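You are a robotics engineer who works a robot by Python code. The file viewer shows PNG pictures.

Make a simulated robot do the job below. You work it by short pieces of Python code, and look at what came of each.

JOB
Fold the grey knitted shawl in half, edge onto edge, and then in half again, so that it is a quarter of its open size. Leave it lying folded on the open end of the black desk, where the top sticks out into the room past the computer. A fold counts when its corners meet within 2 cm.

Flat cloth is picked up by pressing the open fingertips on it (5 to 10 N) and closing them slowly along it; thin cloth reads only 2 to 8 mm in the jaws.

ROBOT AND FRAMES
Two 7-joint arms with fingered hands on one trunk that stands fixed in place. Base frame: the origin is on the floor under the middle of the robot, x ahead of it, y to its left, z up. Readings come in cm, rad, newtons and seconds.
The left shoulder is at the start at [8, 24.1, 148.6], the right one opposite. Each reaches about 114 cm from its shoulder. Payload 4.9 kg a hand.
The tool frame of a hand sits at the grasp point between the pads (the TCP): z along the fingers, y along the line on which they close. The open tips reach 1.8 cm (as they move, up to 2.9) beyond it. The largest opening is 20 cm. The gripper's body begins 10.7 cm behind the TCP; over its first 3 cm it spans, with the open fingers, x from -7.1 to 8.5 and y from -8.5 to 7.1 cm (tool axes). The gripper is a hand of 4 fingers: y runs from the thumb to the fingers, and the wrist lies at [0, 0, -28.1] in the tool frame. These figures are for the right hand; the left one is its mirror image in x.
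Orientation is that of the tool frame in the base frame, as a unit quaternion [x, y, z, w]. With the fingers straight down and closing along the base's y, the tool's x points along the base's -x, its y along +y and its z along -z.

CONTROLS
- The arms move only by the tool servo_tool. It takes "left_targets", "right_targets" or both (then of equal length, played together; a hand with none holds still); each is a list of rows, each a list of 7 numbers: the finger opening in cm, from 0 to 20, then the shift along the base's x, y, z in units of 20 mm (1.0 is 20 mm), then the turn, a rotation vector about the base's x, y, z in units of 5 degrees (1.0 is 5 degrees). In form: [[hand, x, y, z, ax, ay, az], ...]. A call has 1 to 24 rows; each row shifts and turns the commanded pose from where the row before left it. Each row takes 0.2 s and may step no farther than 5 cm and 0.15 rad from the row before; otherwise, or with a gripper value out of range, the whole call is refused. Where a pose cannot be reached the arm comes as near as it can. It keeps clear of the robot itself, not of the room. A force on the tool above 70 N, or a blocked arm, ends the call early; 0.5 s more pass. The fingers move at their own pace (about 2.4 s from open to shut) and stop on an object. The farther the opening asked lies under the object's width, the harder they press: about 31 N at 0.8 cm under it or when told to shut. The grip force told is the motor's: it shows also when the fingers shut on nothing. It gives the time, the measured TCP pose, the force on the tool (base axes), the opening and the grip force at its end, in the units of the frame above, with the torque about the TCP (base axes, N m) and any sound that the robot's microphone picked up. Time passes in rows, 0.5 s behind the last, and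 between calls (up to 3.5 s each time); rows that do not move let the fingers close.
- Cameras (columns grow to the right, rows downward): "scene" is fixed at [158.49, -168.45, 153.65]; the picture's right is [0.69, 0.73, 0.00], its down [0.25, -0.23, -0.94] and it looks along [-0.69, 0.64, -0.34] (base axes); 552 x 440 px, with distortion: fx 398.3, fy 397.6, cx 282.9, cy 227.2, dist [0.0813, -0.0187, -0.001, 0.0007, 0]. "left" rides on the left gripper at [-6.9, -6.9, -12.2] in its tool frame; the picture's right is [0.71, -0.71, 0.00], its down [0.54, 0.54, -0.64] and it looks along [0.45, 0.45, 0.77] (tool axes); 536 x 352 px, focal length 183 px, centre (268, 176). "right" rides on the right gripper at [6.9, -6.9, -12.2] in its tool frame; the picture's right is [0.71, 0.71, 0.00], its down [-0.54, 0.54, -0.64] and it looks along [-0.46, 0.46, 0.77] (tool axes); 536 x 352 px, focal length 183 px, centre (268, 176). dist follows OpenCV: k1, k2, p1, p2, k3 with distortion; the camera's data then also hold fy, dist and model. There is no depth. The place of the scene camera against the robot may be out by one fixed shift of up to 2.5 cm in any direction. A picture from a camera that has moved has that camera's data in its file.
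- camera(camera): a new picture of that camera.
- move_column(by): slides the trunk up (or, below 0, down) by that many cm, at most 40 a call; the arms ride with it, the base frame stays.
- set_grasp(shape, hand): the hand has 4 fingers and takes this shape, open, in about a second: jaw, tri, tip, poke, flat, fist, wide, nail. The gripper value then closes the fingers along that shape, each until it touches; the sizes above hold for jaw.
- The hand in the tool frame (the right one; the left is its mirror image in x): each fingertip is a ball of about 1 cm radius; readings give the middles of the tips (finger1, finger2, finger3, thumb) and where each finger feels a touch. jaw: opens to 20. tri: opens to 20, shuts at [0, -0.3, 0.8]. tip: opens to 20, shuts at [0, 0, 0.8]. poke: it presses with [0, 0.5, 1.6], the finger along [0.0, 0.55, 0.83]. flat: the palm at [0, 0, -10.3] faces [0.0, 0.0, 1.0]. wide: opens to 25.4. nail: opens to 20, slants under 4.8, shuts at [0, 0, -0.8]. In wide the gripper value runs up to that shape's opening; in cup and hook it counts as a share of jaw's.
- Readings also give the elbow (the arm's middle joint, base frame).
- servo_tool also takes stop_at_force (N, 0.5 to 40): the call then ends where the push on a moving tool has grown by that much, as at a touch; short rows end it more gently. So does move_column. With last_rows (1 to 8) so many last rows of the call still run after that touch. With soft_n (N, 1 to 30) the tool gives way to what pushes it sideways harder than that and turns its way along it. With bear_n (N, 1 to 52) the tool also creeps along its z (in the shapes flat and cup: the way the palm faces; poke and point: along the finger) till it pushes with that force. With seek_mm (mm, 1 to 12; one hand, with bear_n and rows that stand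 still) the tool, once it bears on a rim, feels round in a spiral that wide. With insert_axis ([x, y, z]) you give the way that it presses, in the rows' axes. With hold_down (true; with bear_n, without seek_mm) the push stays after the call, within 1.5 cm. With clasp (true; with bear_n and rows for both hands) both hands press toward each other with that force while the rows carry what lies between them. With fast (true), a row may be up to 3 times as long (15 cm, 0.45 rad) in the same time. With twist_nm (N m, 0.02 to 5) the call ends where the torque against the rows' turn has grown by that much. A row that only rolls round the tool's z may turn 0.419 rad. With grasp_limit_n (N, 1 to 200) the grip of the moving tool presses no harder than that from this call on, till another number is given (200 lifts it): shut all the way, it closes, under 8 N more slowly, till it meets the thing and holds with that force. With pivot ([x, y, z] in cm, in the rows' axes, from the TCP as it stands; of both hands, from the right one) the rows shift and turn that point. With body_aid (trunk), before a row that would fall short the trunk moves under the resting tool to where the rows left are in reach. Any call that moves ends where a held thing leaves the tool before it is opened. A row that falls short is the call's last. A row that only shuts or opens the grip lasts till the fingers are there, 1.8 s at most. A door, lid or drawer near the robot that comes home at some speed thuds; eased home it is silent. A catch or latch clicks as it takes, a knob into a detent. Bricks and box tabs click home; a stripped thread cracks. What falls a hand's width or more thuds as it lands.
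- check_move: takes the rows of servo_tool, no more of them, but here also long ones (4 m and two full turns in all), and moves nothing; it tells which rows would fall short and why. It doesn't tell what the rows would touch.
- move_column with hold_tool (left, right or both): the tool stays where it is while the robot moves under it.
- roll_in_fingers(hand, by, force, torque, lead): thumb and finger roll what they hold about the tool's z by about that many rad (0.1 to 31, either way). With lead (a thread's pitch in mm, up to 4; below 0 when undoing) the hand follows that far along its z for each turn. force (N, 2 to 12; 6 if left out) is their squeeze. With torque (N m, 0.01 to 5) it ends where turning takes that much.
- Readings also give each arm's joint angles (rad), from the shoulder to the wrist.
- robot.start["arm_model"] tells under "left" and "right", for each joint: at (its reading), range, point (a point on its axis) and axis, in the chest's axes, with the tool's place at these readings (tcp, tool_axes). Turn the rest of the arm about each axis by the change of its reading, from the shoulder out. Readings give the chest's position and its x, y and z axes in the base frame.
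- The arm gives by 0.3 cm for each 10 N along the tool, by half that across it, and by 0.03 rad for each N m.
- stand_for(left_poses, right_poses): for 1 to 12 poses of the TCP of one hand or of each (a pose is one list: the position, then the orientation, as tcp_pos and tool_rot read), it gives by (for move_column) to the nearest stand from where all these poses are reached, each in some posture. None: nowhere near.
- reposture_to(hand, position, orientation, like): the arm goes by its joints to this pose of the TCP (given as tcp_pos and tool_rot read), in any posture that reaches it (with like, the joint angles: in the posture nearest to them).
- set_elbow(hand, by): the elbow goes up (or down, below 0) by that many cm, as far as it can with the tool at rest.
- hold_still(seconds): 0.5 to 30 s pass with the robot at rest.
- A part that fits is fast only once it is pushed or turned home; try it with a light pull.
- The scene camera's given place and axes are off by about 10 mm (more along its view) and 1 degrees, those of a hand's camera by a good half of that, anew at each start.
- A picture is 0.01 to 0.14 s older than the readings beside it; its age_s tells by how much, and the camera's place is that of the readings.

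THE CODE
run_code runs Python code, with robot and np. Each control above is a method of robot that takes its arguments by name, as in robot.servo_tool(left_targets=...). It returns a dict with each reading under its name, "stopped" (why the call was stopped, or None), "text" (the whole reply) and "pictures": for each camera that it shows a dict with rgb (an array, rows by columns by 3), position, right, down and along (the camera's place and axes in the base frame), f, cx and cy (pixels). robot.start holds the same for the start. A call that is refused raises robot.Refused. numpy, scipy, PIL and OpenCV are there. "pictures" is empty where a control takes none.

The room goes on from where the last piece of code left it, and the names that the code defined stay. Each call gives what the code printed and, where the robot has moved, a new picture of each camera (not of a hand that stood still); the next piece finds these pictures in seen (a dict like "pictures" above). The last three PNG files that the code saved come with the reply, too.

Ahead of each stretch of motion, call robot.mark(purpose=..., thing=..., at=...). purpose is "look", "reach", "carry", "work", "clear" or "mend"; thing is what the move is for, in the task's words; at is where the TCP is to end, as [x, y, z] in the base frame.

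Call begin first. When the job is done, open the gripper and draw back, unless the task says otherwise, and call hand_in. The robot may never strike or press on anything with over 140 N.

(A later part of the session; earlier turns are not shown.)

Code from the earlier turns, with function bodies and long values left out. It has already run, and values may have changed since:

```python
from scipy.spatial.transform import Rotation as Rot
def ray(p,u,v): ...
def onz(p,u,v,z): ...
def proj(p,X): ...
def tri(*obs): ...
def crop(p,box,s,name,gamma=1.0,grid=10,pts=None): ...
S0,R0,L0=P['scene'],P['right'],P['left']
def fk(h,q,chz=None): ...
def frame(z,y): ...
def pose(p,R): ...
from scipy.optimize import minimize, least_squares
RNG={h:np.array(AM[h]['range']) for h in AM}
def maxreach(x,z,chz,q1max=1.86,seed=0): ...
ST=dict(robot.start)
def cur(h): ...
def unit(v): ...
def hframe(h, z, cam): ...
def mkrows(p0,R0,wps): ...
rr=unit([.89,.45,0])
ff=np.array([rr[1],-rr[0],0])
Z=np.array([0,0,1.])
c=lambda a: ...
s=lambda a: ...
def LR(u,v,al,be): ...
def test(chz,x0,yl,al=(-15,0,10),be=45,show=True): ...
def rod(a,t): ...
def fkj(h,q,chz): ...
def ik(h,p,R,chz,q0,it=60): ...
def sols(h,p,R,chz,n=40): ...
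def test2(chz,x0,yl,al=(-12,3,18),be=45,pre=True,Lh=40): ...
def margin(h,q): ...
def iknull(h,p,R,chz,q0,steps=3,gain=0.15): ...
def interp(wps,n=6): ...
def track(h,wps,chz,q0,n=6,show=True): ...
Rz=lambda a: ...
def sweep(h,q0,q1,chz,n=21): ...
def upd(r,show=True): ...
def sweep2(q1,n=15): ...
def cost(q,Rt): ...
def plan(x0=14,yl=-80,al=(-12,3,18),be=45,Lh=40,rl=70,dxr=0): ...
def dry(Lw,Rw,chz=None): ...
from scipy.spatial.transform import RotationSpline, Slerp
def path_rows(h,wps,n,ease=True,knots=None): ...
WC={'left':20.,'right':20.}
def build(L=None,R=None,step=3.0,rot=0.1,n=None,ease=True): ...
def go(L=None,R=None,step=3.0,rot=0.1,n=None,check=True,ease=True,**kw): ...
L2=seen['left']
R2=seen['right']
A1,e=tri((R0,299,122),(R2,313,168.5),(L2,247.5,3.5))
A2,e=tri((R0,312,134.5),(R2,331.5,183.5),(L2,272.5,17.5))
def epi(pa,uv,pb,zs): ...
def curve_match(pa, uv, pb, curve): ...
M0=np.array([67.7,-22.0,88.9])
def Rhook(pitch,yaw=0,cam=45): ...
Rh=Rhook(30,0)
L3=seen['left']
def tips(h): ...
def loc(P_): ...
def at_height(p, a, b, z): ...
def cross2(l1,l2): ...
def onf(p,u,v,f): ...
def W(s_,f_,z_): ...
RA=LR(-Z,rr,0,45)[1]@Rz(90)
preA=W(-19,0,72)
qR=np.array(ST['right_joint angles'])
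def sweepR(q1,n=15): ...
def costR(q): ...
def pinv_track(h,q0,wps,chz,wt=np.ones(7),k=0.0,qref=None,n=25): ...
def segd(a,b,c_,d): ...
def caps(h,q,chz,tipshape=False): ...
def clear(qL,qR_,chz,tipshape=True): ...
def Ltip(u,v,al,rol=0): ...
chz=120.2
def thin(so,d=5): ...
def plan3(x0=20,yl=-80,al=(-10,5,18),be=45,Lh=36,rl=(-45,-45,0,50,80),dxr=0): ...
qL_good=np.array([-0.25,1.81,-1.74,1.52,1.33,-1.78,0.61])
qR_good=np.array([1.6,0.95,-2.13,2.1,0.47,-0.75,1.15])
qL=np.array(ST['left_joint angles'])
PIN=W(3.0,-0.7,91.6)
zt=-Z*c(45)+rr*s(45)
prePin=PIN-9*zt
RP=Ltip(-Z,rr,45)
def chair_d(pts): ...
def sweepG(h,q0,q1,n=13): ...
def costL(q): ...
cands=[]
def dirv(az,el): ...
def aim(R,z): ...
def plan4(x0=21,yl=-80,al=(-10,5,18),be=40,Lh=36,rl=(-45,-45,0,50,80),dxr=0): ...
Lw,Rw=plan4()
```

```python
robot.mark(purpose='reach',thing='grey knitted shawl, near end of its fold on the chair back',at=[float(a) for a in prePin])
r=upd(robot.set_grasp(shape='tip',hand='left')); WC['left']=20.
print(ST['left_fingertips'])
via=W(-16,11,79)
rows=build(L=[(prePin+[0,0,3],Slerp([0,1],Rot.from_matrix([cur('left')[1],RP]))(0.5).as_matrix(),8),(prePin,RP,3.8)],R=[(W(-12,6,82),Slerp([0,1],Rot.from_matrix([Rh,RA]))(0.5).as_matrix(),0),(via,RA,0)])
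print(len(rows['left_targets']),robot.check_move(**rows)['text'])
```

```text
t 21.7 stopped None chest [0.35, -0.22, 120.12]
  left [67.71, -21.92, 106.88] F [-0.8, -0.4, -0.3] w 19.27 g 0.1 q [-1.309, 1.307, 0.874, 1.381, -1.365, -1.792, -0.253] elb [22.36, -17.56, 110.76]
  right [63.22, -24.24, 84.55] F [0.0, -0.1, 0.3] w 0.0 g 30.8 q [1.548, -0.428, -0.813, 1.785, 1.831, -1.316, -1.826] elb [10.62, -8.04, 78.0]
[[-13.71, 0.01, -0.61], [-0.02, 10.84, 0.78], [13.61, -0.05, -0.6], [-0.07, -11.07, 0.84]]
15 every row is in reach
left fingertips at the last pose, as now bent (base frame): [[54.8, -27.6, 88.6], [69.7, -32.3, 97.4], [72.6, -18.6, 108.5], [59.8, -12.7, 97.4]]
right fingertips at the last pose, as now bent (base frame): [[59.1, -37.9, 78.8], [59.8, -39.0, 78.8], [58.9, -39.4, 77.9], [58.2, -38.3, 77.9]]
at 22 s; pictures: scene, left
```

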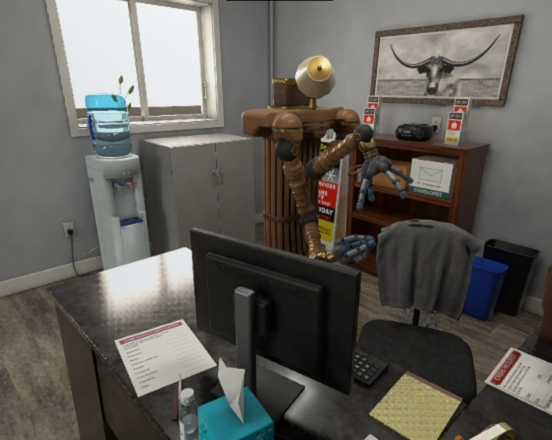

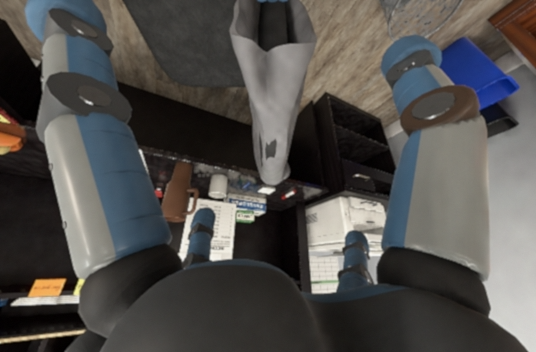

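```python
r=go(L=[(prePin+[0,0,3],Slerp([0,1],Rot.from_matrix([cur('left')[1],RP]))(0.5).as_matrix(),8),(prePin,RP,3.8)],R=[(W(-12,6,82),Slerp([0,1],Rot.from_matrix([Rh,RA]))(0.5).as_matrix(),0),(via,RA,0)])
print(ST['left_fingertips'])
qv=np.array(ST['right_joint angles'])
for pe in (W(-21,3,70),W(-22,2,68),W(-19,0,72)):
    q1,e,pts=ik('right',pe,RA,chz,[1.8,1.0,-2.2,2.3,0.45,-0.7,1.1])
    dev,sink,d,P_,R,rot,out=sweepG('right',qv,q1)
    print(q1,pts[3],'e %.1f dev %.1f sink %.1f d %.1f rot %.1f'%(e,dev,sink,d,rot),min(clear(np.array(ST['left_joint angles']),qv+(q1-qv)*t,chz) for t in np.linspace(0,1,9)))
    print(np.array([loc(p) for p in P_[::2]]).T)
```

```text
t 25.3 stopped None chest [0.32, -0.41, 119.99]
  left [64.36, -22.92, 97.83] F [0.6, 0.3, -0.4] w 4.02 g 3.6 q [-1.325, 0.878, 0.546, 1.541, -1.22, -1.749, -0.822] elb [18.76, -10.98, 94.51]
  right [58.27, -39.04, 78.81] F [0.1, -0.7, -0.5] w 0.0 g 30.5 q [1.386, 0.052, -0.777, 2.236, 0.717, -1.756, 0.045] elb [11.78, -28.75, 75.48]
   left joints allow a turn about the tool's z of : [2.269, -3.316]
   right joints allow a turn about the tool's z of : [2.967, -2.967]
[[-14.32, 0.02, -0.99], [0.04, 2.1, 0.43], [14.22, 0.0, -0.86], [-0.04, -2.72, 0.62]]
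[ 1.87  1.21 -2.27  2.28  0.6  -0.57  1.1 ] [ -0.95 -64.24 102.09] e 0.0 dev 14.2 sink 0.0 d 7.3 rot 0.7 (np.float64(-2.4105738062129856), 'sp2', 'cam')
[[-16.15 -10.84  -7.    -5.29  -6.64 -11.8  -21.  ]
 [ 10.67  13.89  13.88  11.85   8.98   6.01   3.  ]
 [ 79.34  85.43  88.65  88.03  83.75  77.09  70.  ]]
[ 1.87  1.22 -2.34  2.27  0.51 -0.53  1.16] [ -1.14 -64.25 102.21] e 0.0 dev 14.2 sink 0.0 d 6.9 rot 0.7 (np.float64(-2.9700650953683057), 'sp2', 'cam')
[[-16.15 -10.6   -6.57  -4.82  -6.33 -11.99 -22.  ]
 [ 10.67  13.96  13.95  11.81   8.74   5.46   2.  ]
 [ 79.34  85.24  88.21  87.22  82.48  75.36  68.  ]]
[ 1.87  1.14 -2.24  2.35  0.56 -0.7   1.12] [ -0.46 -62.9   99.18] e 0.0 dev 13.7 sink 0.0 d 6.7 rot 0.6 (np.float64(-3.441155012068646), 'sp2', 'palm')
[[-16.15 -11.23  -7.63  -5.92  -6.85 -11.14 -19.  ]
 [ 10.67  13.41  13.12  10.8    7.48   3.83   0.  ]
 [ 79.34  85.29  88.6   88.39  84.75  78.73  72.01]]
at 25 s; pictures: scene, right, left
```

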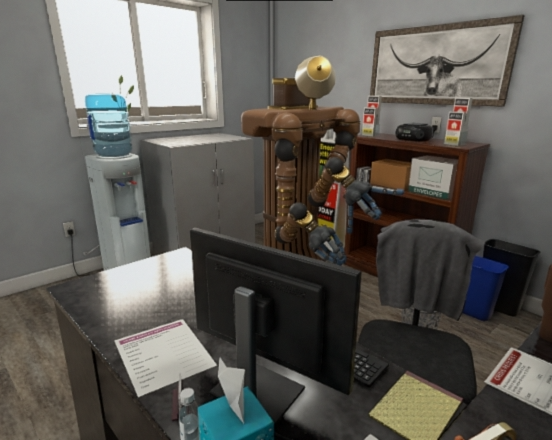

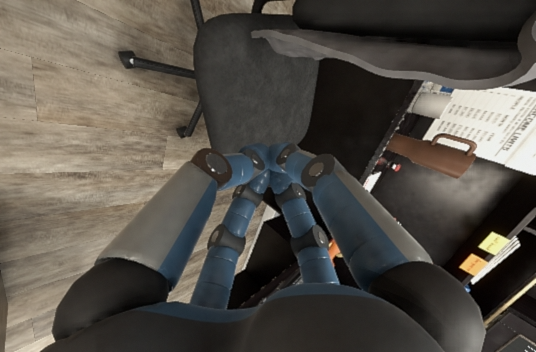

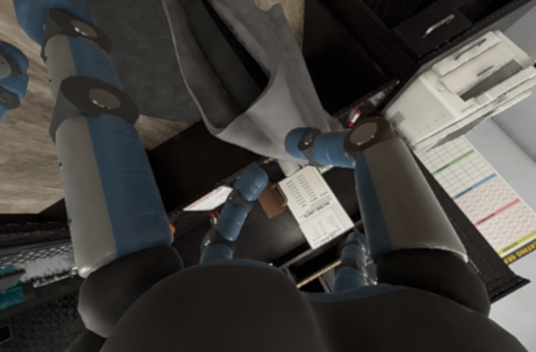

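```python
r=robot.camera(camera='left'); print(r['text'][:900])
L4=r['pictures']['left']; R4=seen['right']
pts=[W(1.4,0.2,87.9),PIN,PIN+2.9*ff,PIN-2.9*ff,W(5,-.7,94),W(10,-.7,96.3)]
crop(L4,(170,0,370,210),5,'a.png',0.7,pts=np.r_[proj(L4,pts),proj(L4,tips('left')[[1,3]])])
crop(R4,(230,0,536,130),4,'b.png',0.7,20,pts=proj(R4,pts+[A1,A2]))
print(proj(L4,pts))
```

```text
taken
[[241.67 105.53]
 [268.64 126.29]
 [252.88 141.13]
 [286.37 109.6 ]
 [285.64 143.17]
 [307.52 158.03]]
at 25 s; pictures: a.png, b.png
```

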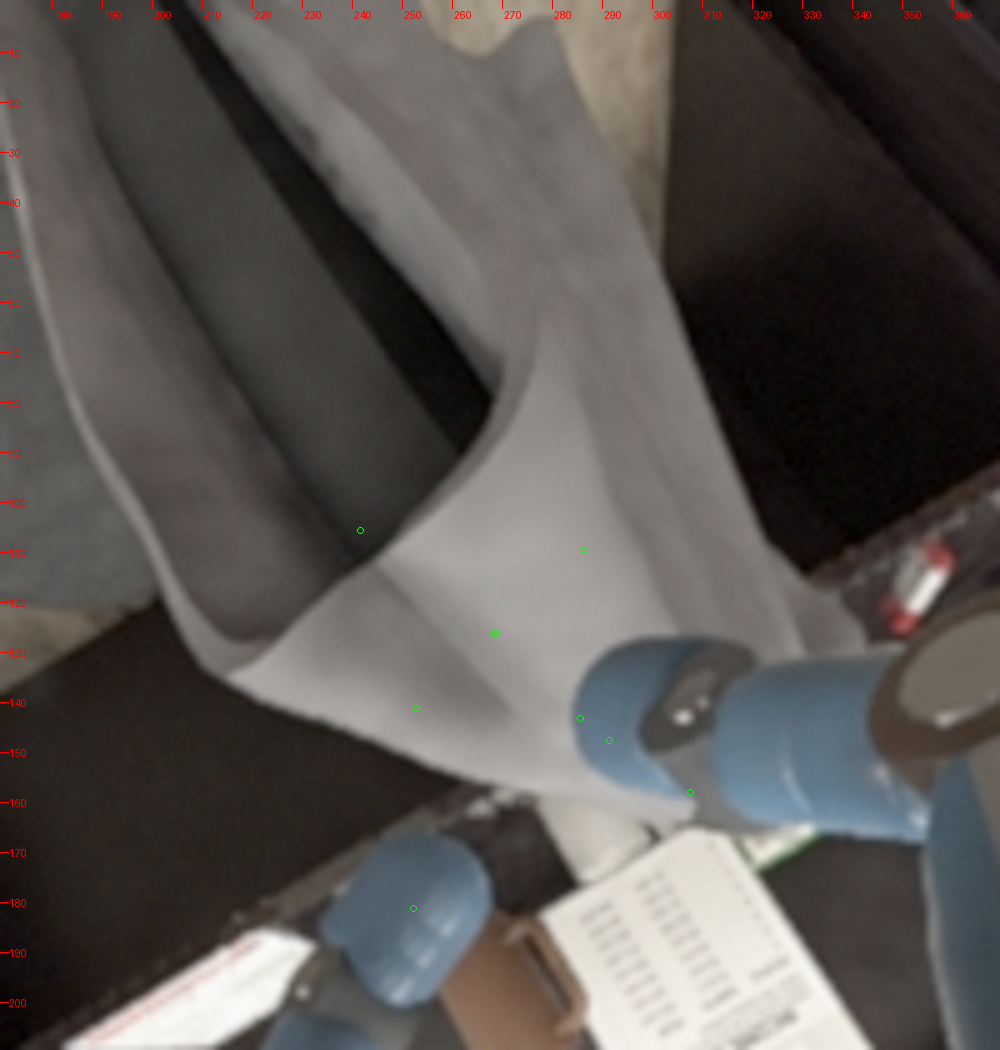

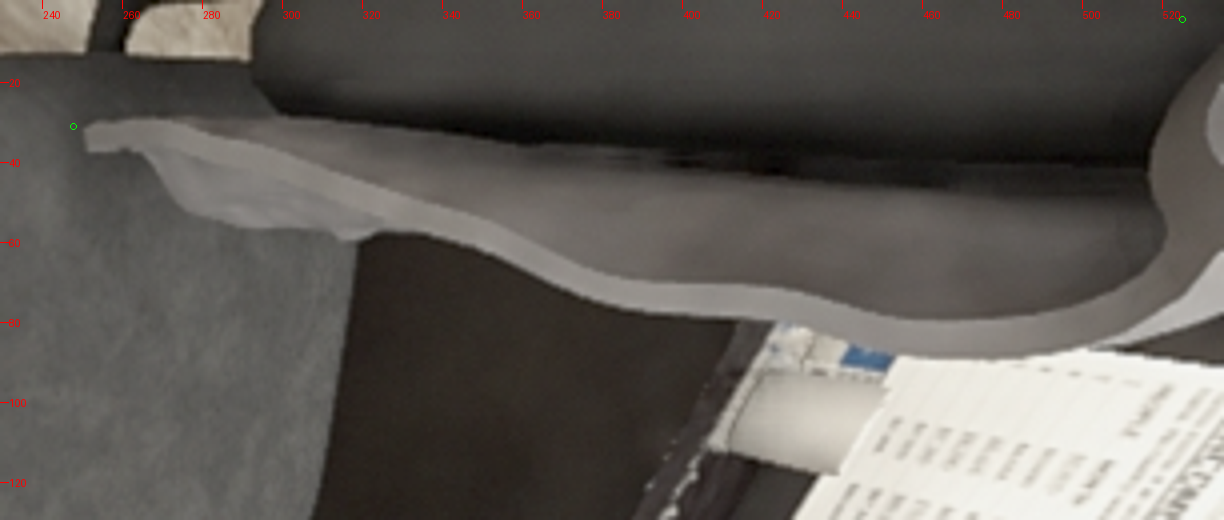

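```python
for o in [((L4,245,111),(L3,266.3,51)),((L4,245,111),(L3,266.3,51),(R0,328,178)),((L4,245,111),(L3,266.3,51),(L2,250,116))]:
    X_,e=tri(*o); print('valley',loc(X_),e)
X_,e=tri((L4,276,146),(L3,265,93)); print('valley end',loc(X_),e)
X_,e=tri((L4,215,135.5),(L3,230,34.5)); print('front lobe',loc(X_),e)
edgeL4=[(215,135.5),(224,128),(235,117),(245,111),(255,101),(265,91),(272,82),(277,70),(277,60)]
for uv in [(230,34.5),(243,36.5),(250,38.7),(260,47.5),(266.3,51),(272,48),(280,44.5),(290,42.5),(300,42.5),(314,42),(316,38)]:
    X_,e,q=curve_match(L3,uv,L4,edgeL4); print(uv,loc(X_),'%.2f'%e,q)
X_,e=tri((R0,299,122),(R2,313,168.5),(L2,247.5,3.5),(R4,251,33)); print('A1',loc(X_),e)
print('thickness px->cm',8/183*np.linalg.norm(R4['position']-W(0,4,78)))
```

```text
valley [ 0.66 -0.04 89.24] [0.06369893167730513, 0.06369893167730044]
valley [ 1.39  0.28 88.33] [0.36581142373609166, 0.3345595642726039, 0.3232383078603065]
valley [ 1.    0.15 88.62] [0.3557019472583829, 0.1420371448192368, 0.3816249835854142]
valley end [ 3.06  0.05 94.08] [0.15293489726090234, 0.15293489726090725]
front lobe [-1.42  4.07 89.85] [0.22051144142259882, 0.22051144142259618]
(230, 34.5) [-1.42  4.07 89.85] 0.22 [215.  135.5]
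(243, 36.5) [-1.62  2.66 90.3 ] 0.01 [220.73 130.73]
(250, 38.7) [-1.36  1.9  90.23] 0.01 [226. 126.]
(260, 47.5) [ 0.18  0.78 89.28] 0.02 [237.73 115.36]
(266.3, 51) [ 0.58 -0.   89.3 ] 0.01 [244.09 111.55]
(272, 48) [-0.08 -0.72 89.82] 0.01 [246.82 109.18]
(280, 44.5) [-0.84 -1.62 90.4 ] 0.03 [250.45 105.55]
(290, 42.5) [-1.19 -2.78 90.67] 0.00 [257.73  98.27]
(300, 42.5) [-1.19 -3.96 90.68] 0.02 [266.27  89.36]
(314, 42) [-0.66 -5.81 89.61] 0.00 [277.    68.18]
(316, 38) [-1.55 -5.74 90.44] 0.01 [276.55  71.09]
A1 [ 2.98  2.55 54.84] [0.6592540035871516, 0.1464753263343543, 0.5360545479719206, 0.3476586078904635]
thickness px->cm 1.167809354392722
at 25 s; pictures: none, as the robot has not moved
```

```python
PIN=W(2.2,-0.45,92.2)
end=PIN+0.2*zt
robot.mark(purpose='reach',thing='grey knitted shawl, near end of its fold on the chair back',at=[float(a) for a in end])
r=go(L=[(PIN-4*zt,RP,5.2),(end,RP,5.2)],step=0.8,ease=False,stop_at_force=4)
print(ST['left_fingertips'],loc(ST['left_tcp_pos']),(cur('left')[0]-PIN)@zt)
```

```text
t 29.1 stopped None chest [0.34, -0.38, 120.04]
  left [69.47, -20.42, 92.2] F [0.4, 0.0, -0.6] w 5.24 g 0.0 q [-1.258, 0.834, 0.597, 1.478, -1.15, -1.637, -0.787] elb [20.85, -8.97, 92.5]
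  right [58.27, -39.03, 78.84] F [0.6, 1.0, 0.0] w 0.0 g 30.8 q [1.386, 0.051, -0.777, 2.236, 0.719, -1.754, 0.042] elb [11.67, -28.88, 75.97]
   left joints allow a turn about the tool's z of : [2.269, -3.84]
[[-14.42, -0.05, -1.21], [-0.04, 3.45, 0.85], [14.09, -0.06, -0.88], [-0.04, -3.47, 0.78]] [ 2.29 -0.61 92.2 ] 0.06540605053494339
at 29 s; pictures: scene, left
```

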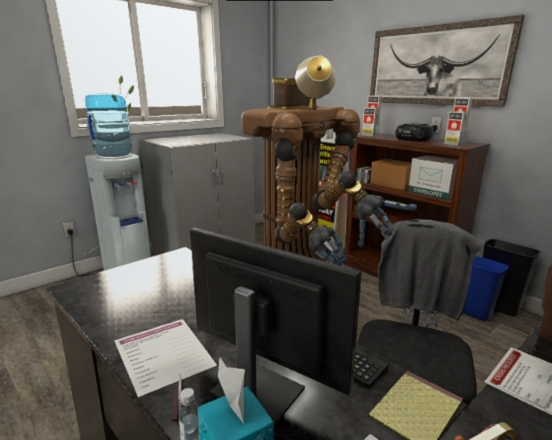

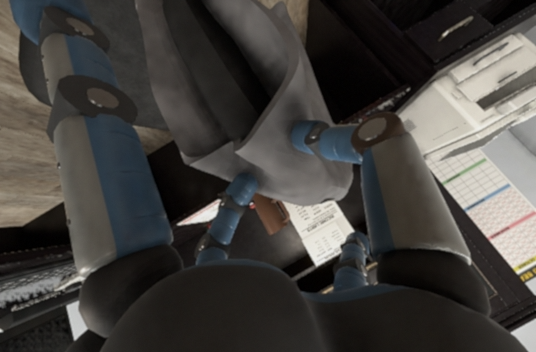

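```python
L5=seen['left']
crop(L5,(150,40,370,230),5,'a.png',0.7,pts=proj(L5,tips('left')[[1,3]]))
crop(seen['scene'],(340,170,440,270),8,'b.png',0.7)
print(r['text'])
```

```text
t: 29.1
left_tcp_pos: [69.47, -20.42, 92.2]
left_tool_rot: [0.9, 0.216, 0.369, -0.088]
left_ft_force: [0.4, 0.0, -0.6]
left_wrist_torque: [-0.01, -0.02, 0.01]
left_gripper_width: 5.24
left_finger_force: 0.0
left_shape: tip
left_fingertips: [[-14.42, -0.05, -1.21], [-0.04, 3.45, 0.85], [14.09, -0.06, -0.88], [-0.04, -3.47, 0.78]]
left_joint angles: [-1.258, 0.834, 0.597, 1.478, -1.15, -1.637, -0.787]
left_elbow: [20.85, -8.97, 92.5]
right_tcp_pos: [58.27, -39.03, 78.84]
right_tool_rot: [0.748, 0.542, 0.377, 0.061]
right_ft_force: [0.6, 1.0, 0.0]
right_wrist_torque: [0.0, 0.0, 0.01]
right_gripper_width: 0.0
right_finger_force: 30.8
right_shape: jaw
right_fingertips: [[0.84, -0.03, 0.9], [0.1, 0.96, 0.99], [-0.86, -0.04, 0.91], [0.02, -0.86, 0.81]]
right_joint angles: [1.386, 0.051, -0.777, 2.236, 0.719, -1.754, 0.042]
right_elbow: [11.67, -28.88, 75.97]
left joints allow a turn about the tool's z of: [2.269, -3.84]
trunk travel left (down, up): [-21.9, 62.1]
chest position: [0.34, -0.38, 120.04]
chest axes: [[1.0, 0.0, -0.0029], [0.0, 1.0, 0.0026], [0.0029, -0.0026, 1.0]]
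at 29 s; pictures: a.png, b.png
```

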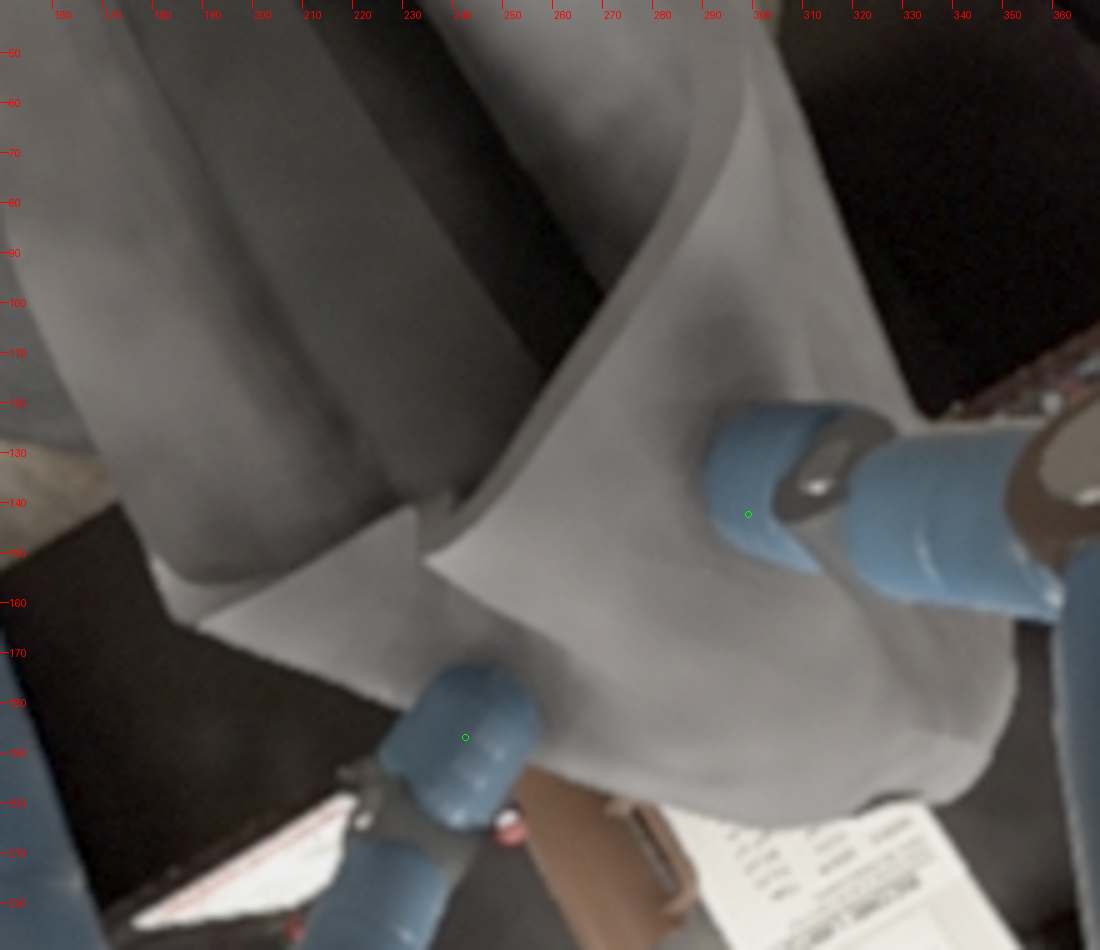

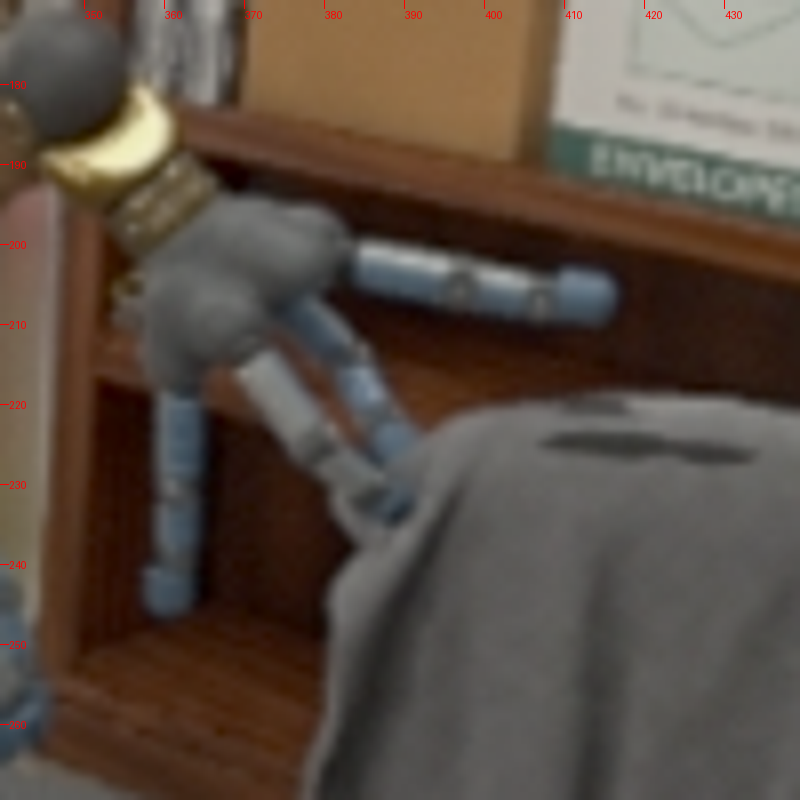

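```python
S5=seen['scene']; R5=robot.camera(camera='right')['pictures']['right']
crop(R5,(400,0,536,130),7,'b.png',0.7)
for n,a,b in [('peak',(235,151.5),(381.5,231.5)),('front lobe',(189,165),(381,244)),('front tip',(242,183),(389,232.5)),('valley',(233,141),(385,238))]:
    X_,e=tri((L5,*a),(S5,b[0]+1,b[1]+1.8)); print(n,loc(X_),e,proj(R5,X_))
print('tips',[loc(t) for t in tips('left')[[1,3]]])
for uv in [(235,151.5),(250,136),(270,110),(285,88),(298,62),(233,141),(210,153),(189,165)]:
    o,d=ray(L5,*uv); print(uv,[loc(o+d*(s_-(o-M0)@rr)/(d@rr)) for s_ in (-1.5,0,1.5)])
```

```text
peak [-0.46 -0.73 90.33] [0.23822975437570668, 0.23822975437567842] [[602.2 -21.1]]
front lobe [ 0.55  5.56 87.07] [0.04456082927118016, 0.04456082927118127] [[458.77  84.63]]
front tip [ 3.01  2.59 91.43] [0.27808675475044686, 0.27808675475048755] [[562.74  46.57]]
valley [ 1.55  0.4  88.08] [0.011774117911347557, 0.011774117911356267] [[524.99   8.57]]
tips [array([ 2.87,  2.84, 91.57]), array([ 2.8 , -4.08, 91.61])]
(235, 151.5) [array([-1.5 , -1.24, 90.64]), array([ 0.  , -0.26, 89.82]), array([ 1.5 ,  0.72, 89.  ])]
(250, 136) [array([-1.5 , -2.78, 90.59]), array([ 0.  , -2.05, 89.76]), array([ 1.5 , -1.32, 88.93])]
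(270, 110) [array([-1.5 , -4.77, 90.27]), array([-0.  , -4.35, 89.39]), array([ 1.5 , -3.92, 88.51])]
(285, 88) [array([-1.5 , -6.15, 89.95]), array([ 0.  , -5.95, 89.02]), array([ 1.5 , -5.75, 88.09])]
(298, 62) [array([-1.5 , -7.44, 89.41]), array([ 0.  , -7.44, 88.39]), array([ 1.5 , -7.44, 87.38])]
(233, 141) [array([-1.5 , -1.51, 89.98]), array([-0.  , -0.57, 89.05]), array([ 1.5 ,  0.36, 88.12])]
(210, 153) [array([-1.5 ,  0.72, 89.32]), array([ 0.  ,  2.01, 88.29]), array([ 1.5 ,  3.3 , 87.26])]
(189, 165) [array([-1.5 ,  3.21, 88.67]), array([ 0.  ,  4.89, 87.54]), array([ 1.5 ,  6.57, 86.41])]
at 30 s; pictures: b.png
```

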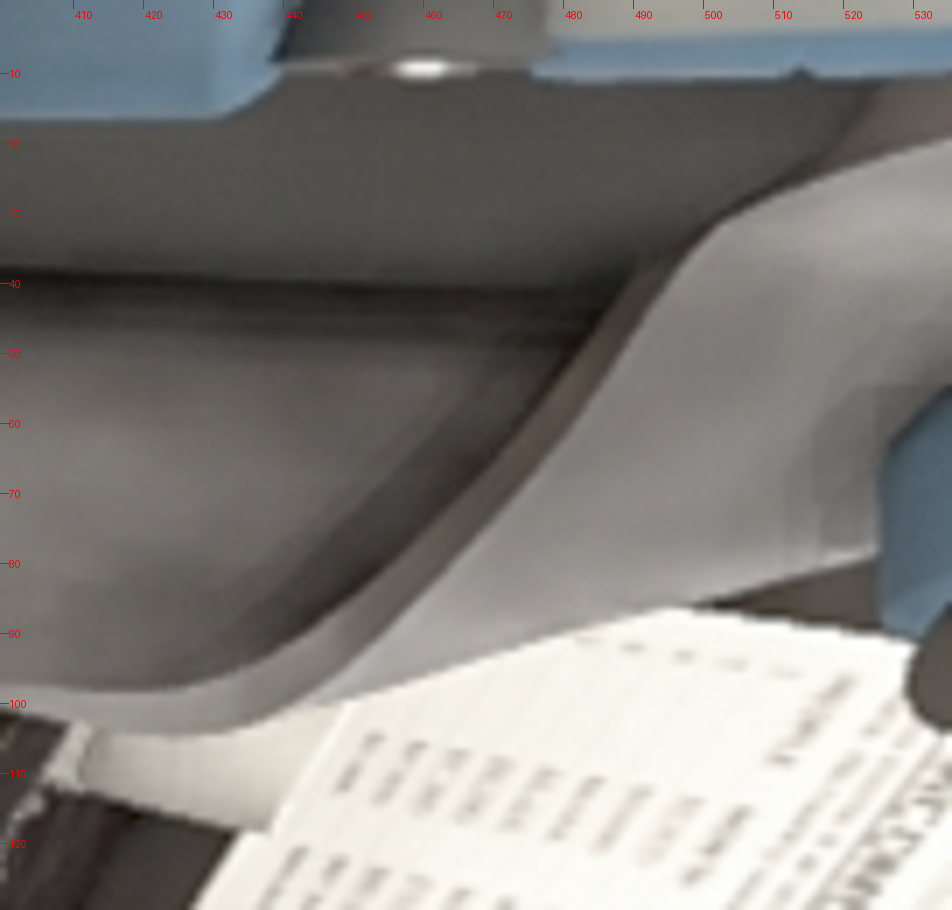

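```python
robot.mark(purpose='work',thing='grey knitted shawl, pinch its fold',at=[float(a) for a in cur('left')[0]])
def row(w,d=(0,0,0),a=(0,0,0)): return [float(w)]+[float(x)/2 for x in d]+[float(x)/5 for x in a]
rows=[row(4.8,0.25*zt+0.1*ff),row(4.4,0.25*zt+0.1*ff),row(4.0,0.1*ff),row(3.6),row(3.2)]
r=upd(robot.servo_tool(left_targets=rows,stop_at_force=7)); WC['left']=3.2
print(ST['left_fingertips'],loc(ST['left_tcp_pos']),(cur('left')[0]-PIN)@zt)
```

```text
t 30.9 stopped stopped in row 3 (left hand): the force on the tool changed by as much as was asked; the commanded pose now lies on the row's line, as far along as the tool got chest [0.23, -0.15, 120.15]
  left [69.66, -20.49, 92.05] F [-5.7, 0.0, 5.2] w 2.2 g 26.3 q [-1.255, 0.836, 0.593, 1.471, -1.15, -1.637, -0.784] elb [21.25, -9.11, 92.39]
  right [58.29, -39.04, 79.0] F [0.2, -0.3, 0.1] w 0.0 g 31.3 q [1.386, 0.052, -0.777, 2.234, 0.717, -1.754, 0.042] elb [11.67, -28.88, 75.97]
   left joints allow a turn about the tool's z of : [2.269, -3.84]
   stopped in row 3 (left hand) : the force on the tool changed by as much as was asked; the commanded pose now lies on the row's line, as far along as the tool got
[[-12.88, 0.06, -0.02], [-0.08, 0.66, -0.3], [12.62, 0.03, 0.1], [-0.02, -1.4, 0.19]] [ 2.43 -0.46 92.05] 0.26903373387852436
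at 31 s; pictures: scene, left
```

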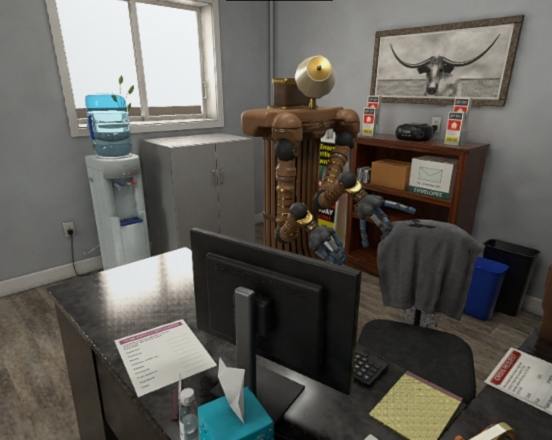

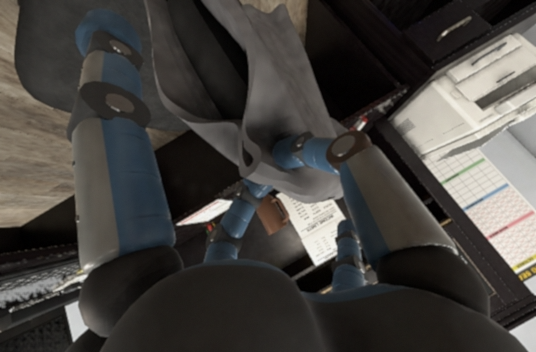

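```python
L6=seen['left']
crop(L6,(150,40,370,230),5,'a.png',0.7,pts=proj(L6,tips('left')[[1,3]]))
crop(seen['scene'],(340,170,440,270),8,'b.png',0.7)
print(r['text'])
```

```text
t: 30.9
left_tcp_pos: [69.66, -20.49, 92.05]
left_tool_rot: [0.899, 0.216, 0.37, -0.087]
left_ft_force: [-5.7, 0.0, 5.2]
left_wrist_torque: [0.08, 0.04, 0.13]
left_gripper_width: 2.2
left_finger_force: 26.3
left_shape: tip
left_fingertips: [[-12.88, 0.06, -0.02], [-0.08, 0.66, -0.3], [12.62, 0.03, 0.1], [-0.02, -1.4, 0.19]]
left_joint angles: [-1.255, 0.836, 0.593, 1.471, -1.15, -1.637, -0.784]
left_elbow: [21.25, -9.11, 92.39]
right_tcp_pos: [58.29, -39.04, 79.0]
right_tool_rot: [0.748, 0.542, 0.378, 0.061]
right_ft_force: [0.2, -0.3, 0.1]
right_wrist_torque: [0.02, 0.0, 0.02]
right_gripper_width: 0.0
right_finger_force: 31.3
right_shape: jaw
right_fingertips: [[0.84, -0.03, 0.9], [0.1, 0.96, 0.99], [-0.86, -0.04, 0.91], [0.02, -0.86, 0.81]]
right_joint angles: [1.386, 0.052, -0.777, 2.234, 0.717, -1.754, 0.042]
right_elbow: [11.67, -28.88, 75.97]
left joints allow a turn about the tool's z of: [2.269, -3.84]
trunk travel left (down, up): [-21.9, 62.1]
chest position: [0.23, -0.15, 120.15]
chest axes: [[1.0, 0.0, -0.002], [0.0, 1.0, 0.0025], [0.002, -0.0025, 1.0]]
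stopped in row 3 (left hand): the force on the tool changed by as much as was asked; the commanded pose now lies on the row's line, as far along as the tool got
at 31 s; pictures: a.png, b.png
```

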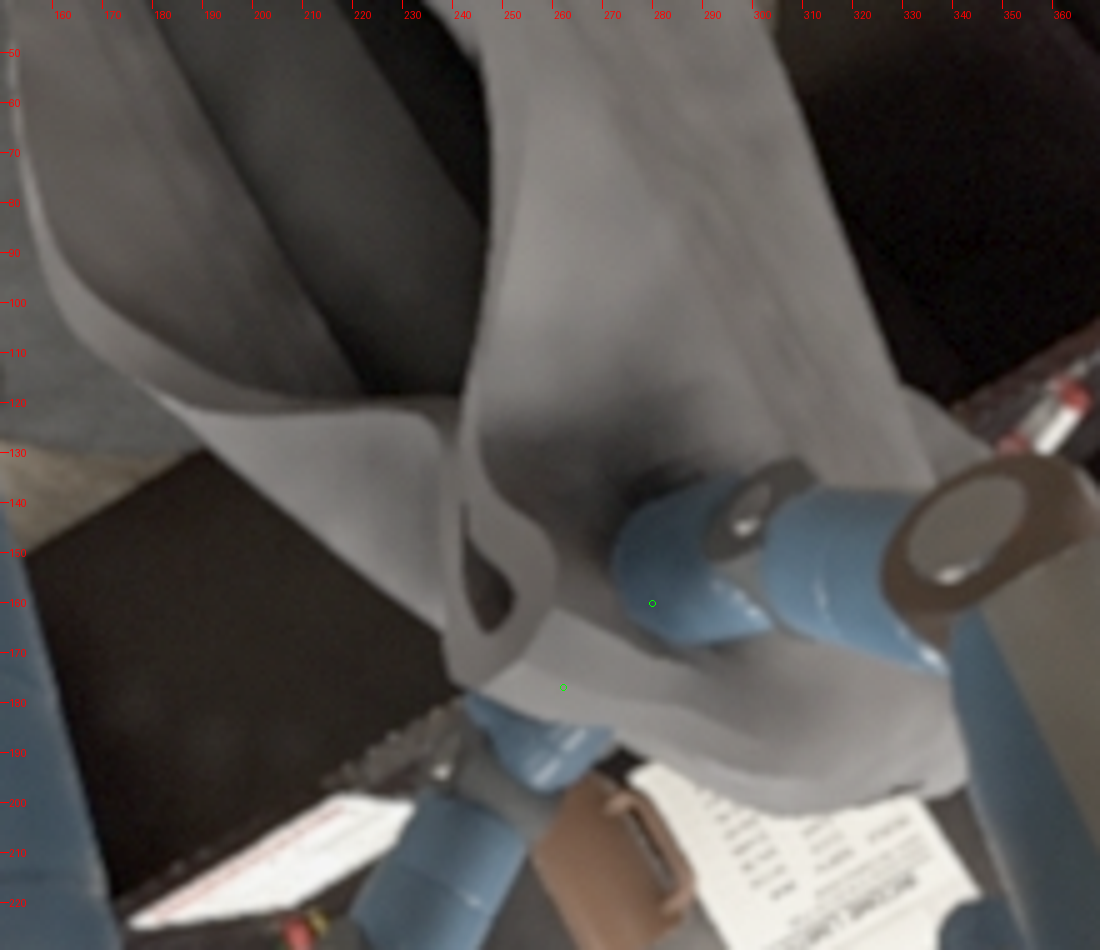

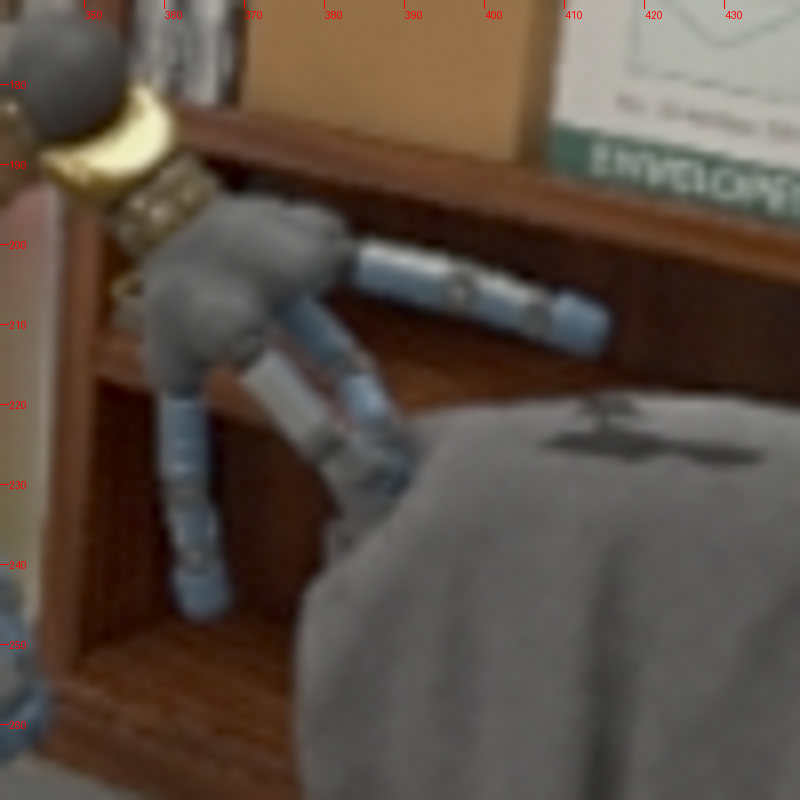

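```python
p0=cur('left')[0]
liftL=W(-7,-0.6,103)
RL40=Ltip(-Z,rr,40)
robot.mark(purpose='carry',thing='grey knitted shawl',at=[float(a) for a in liftL])
r=upd(robot.servo_tool(left_targets=[row(0,-0.2*zt),row(0,-0.3*zt),row(0,-0.4*zt),row(0,-0.6*zt),row(0,-0.8*zt)])); WC['left']=0.
print(ST['left_fingertips'])
if not r['stopped']:
    r=go(L=[(liftL,RL40,0)],step=1.3)
print(ST['left_fingertips'])
```

```text
t 32.9 stopped None chest [0.33, -0.29, 119.96]
  left [68.54, -21.11, 93.49] F [0.4, 0.7, 0.0] w 1.13 g 14.1 q [-1.271, 0.845, 0.579, 1.489, -1.164, -1.667, -0.791] elb [20.78, -9.63, 92.93]
  right [58.3, -39.08, 78.96] F [-0.1, -0.2, 1.0] w 0.0 g 31.2 q [1.386, 0.051, -0.775, 2.236, 0.719, -1.756, 0.042] elb [11.67, -28.88, 75.97]
   left joints allow a turn about the tool's z of : [2.269, -3.84]
[[-11.43, 0.0, 0.72], [-0.01, 0.96, 0.4], [11.34, 0.04, 0.76], [0.0, -1.31, 0.64]]
t 35.6 stopped None chest [0.3, -0.32, 119.99]
  left [60.96, -24.68, 103.08] F [0.3, -0.4, -1.1] w 1.14 g 31.1 q [-1.407, 1.016, 0.635, 1.541, -1.312, -1.805, -0.892] elb [16.83, -14.57, 99.34]
  right [58.32, -39.06, 78.96] F [-0.9, 0.3, -0.5] w 0.0 g 31.1 q [1.386, 0.051, -0.777, 2.234, 0.717, -1.754, 0.042] elb [11.67, -28.88, 75.97]
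   left joints allow a turn about the tool's z of : [2.094, -0.175]
[[-11.62, 0.0, 0.62], [-0.01, 0.96, 0.4], [11.49, -0.02, 0.62], [0.03, -1.24, 0.71]]
at 36 s; pictures: scene, left
```

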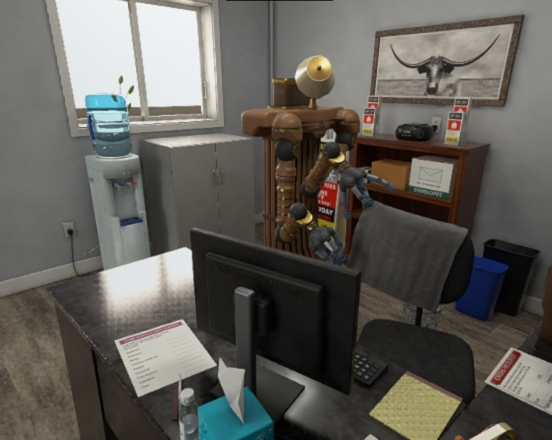

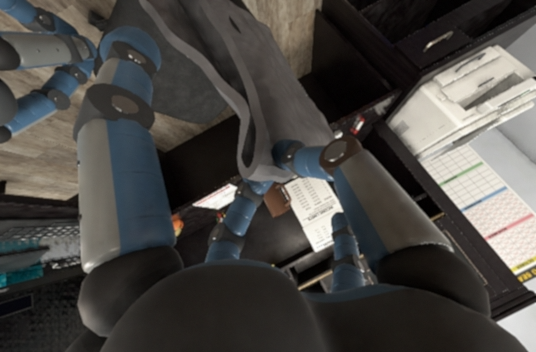

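```python
L7=seen['left'];S7=seen['scene'];R7=robot.camera(camera='right')['pictures']['right']
crop(R7,(100,0,536,200),3,'a.png',0.7,20)
crop(S7,(320,170,490,330),6,'b.png',0.7)
crop(L7,(130,0,350,210),5,'c.png',0.7)
```

```text
at 38 s; pictures: a.png, b.png, c.png
```

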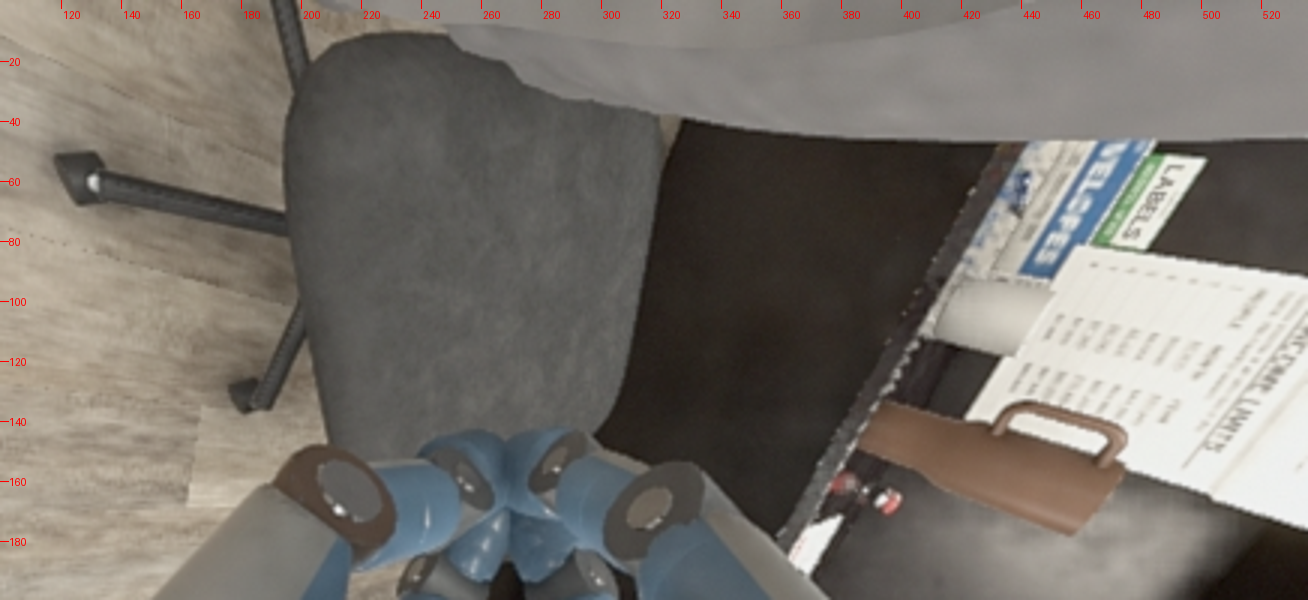

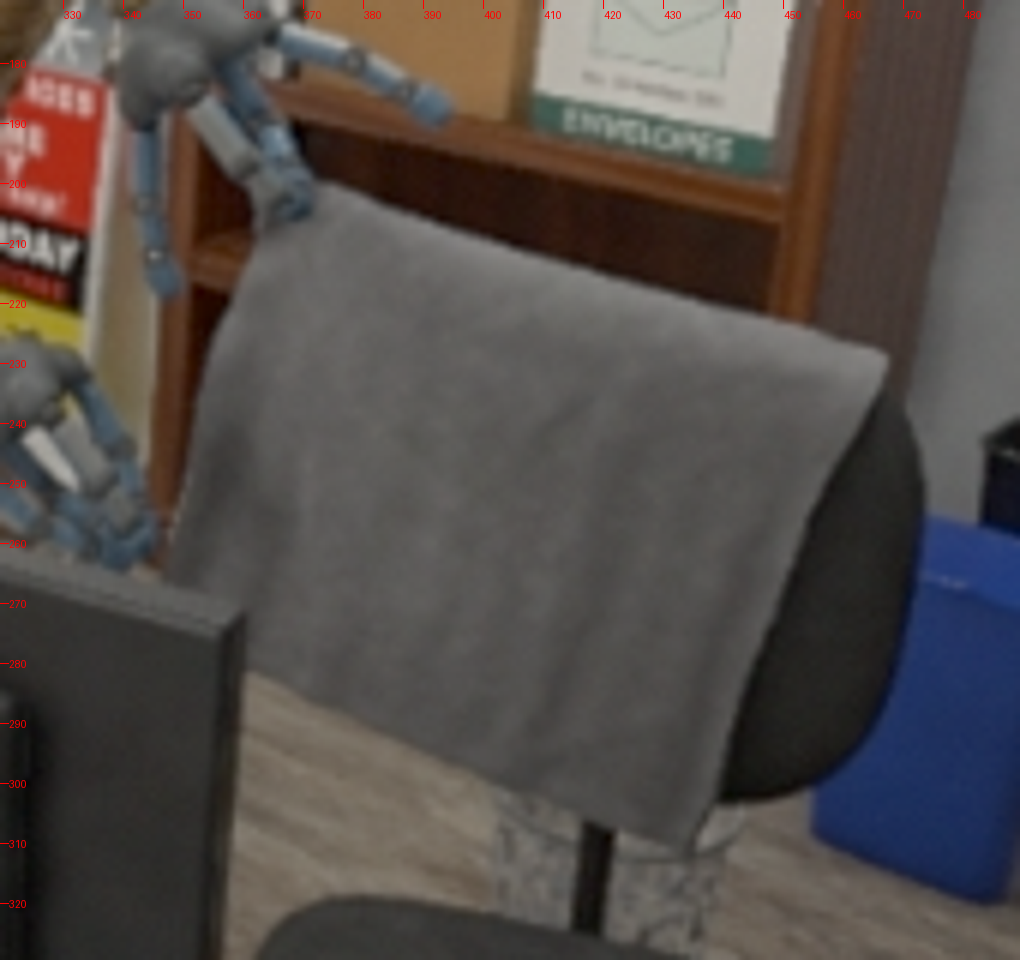

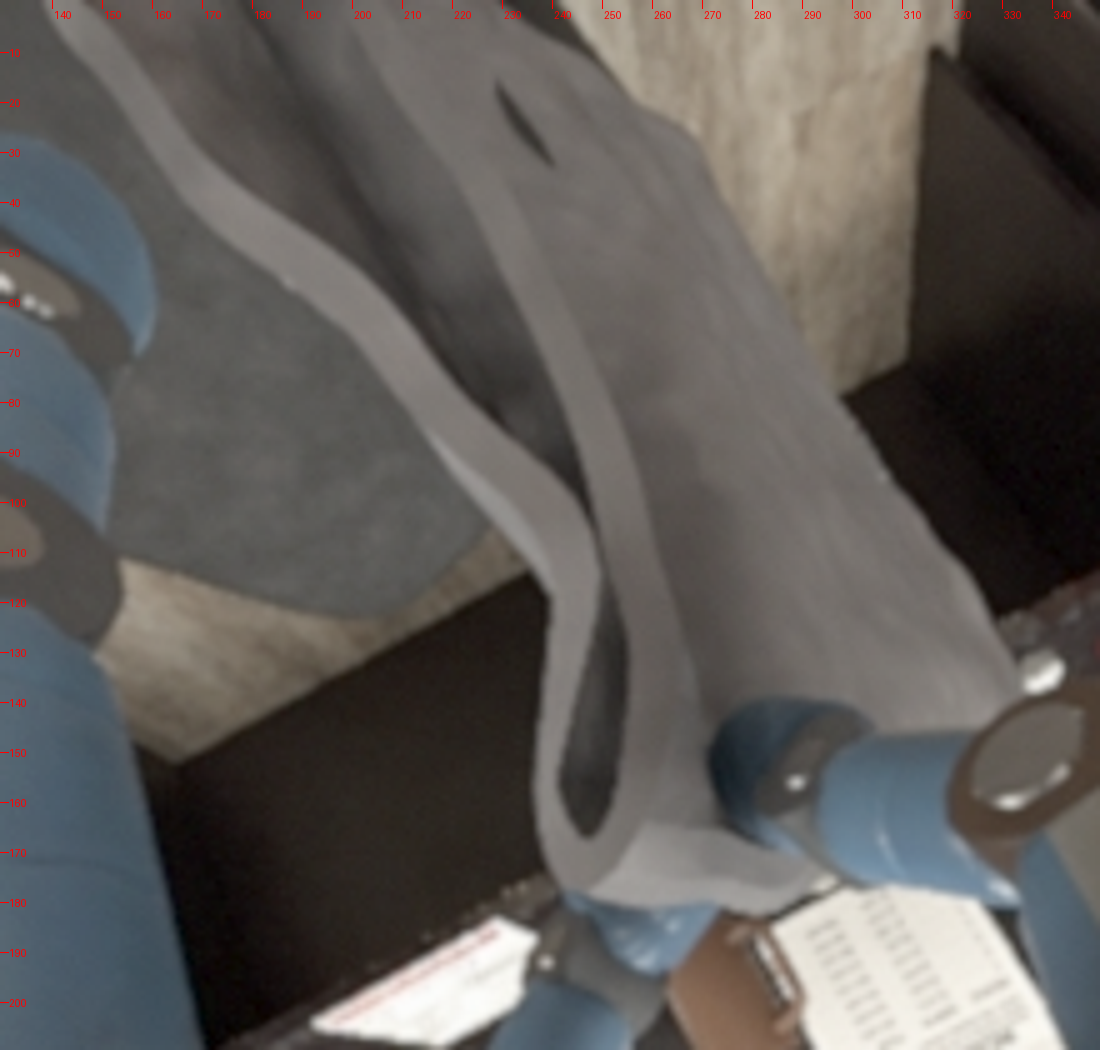

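```python
for n,uv,f in [('P',(362,197),-.6),('Q',(467,229),-.6),('B1',(434,311),3),('A1~',(344,275),1.5),('edge',(355,228),1)]:
    print(n,loc(onf(S7,uv[0]+1,uv[1]+1.8,f)))
preA=W(-25,-2.5,71.5); RA=LR(-Z,rr,0,50)[1]@Rz(90)
robot.mark(purpose='reach',thing='grey knitted shawl, its two near corners',at=[float(a) for a in preA])
r=upd(robot.set_elbow(hand='right',by=18))
if ST['right_joint angles'][1]>0.4:
    r=go(R=[(W(-22,6,75),RA,6),(preA,RA,12)],step=2.2)
```

```text
P [ -9.93  -0.6  105.65]
Q [33.16 -0.6  95.98]
B1 [25.18  3.   57.55]
A1~ [-15.46   1.5   67.27]
edge [-11.81   1.    91.35]
t 38.0 stopped None chest [0.31, -0.32, 119.99]
  left [60.97, -24.68, 103.05] F [0.1, 0.1, -0.5] w 1.14 g 30.8 q [-1.407, 1.014, 0.634, 1.541, -1.312, -1.806, -0.892] elb [16.83, -14.57, 99.34]
  right [58.32, -39.07, 78.96] F [-0.5, 0.7, 0.3] w 0.0 g 30.9 q [1.386, 0.051, -0.777, 2.236, 0.717, -1.754, 0.042] elb [11.67, -28.88, 75.97]
   right hand out of reach, approached as far as the arm can : row 1
at 38 s; pictures: scene
```

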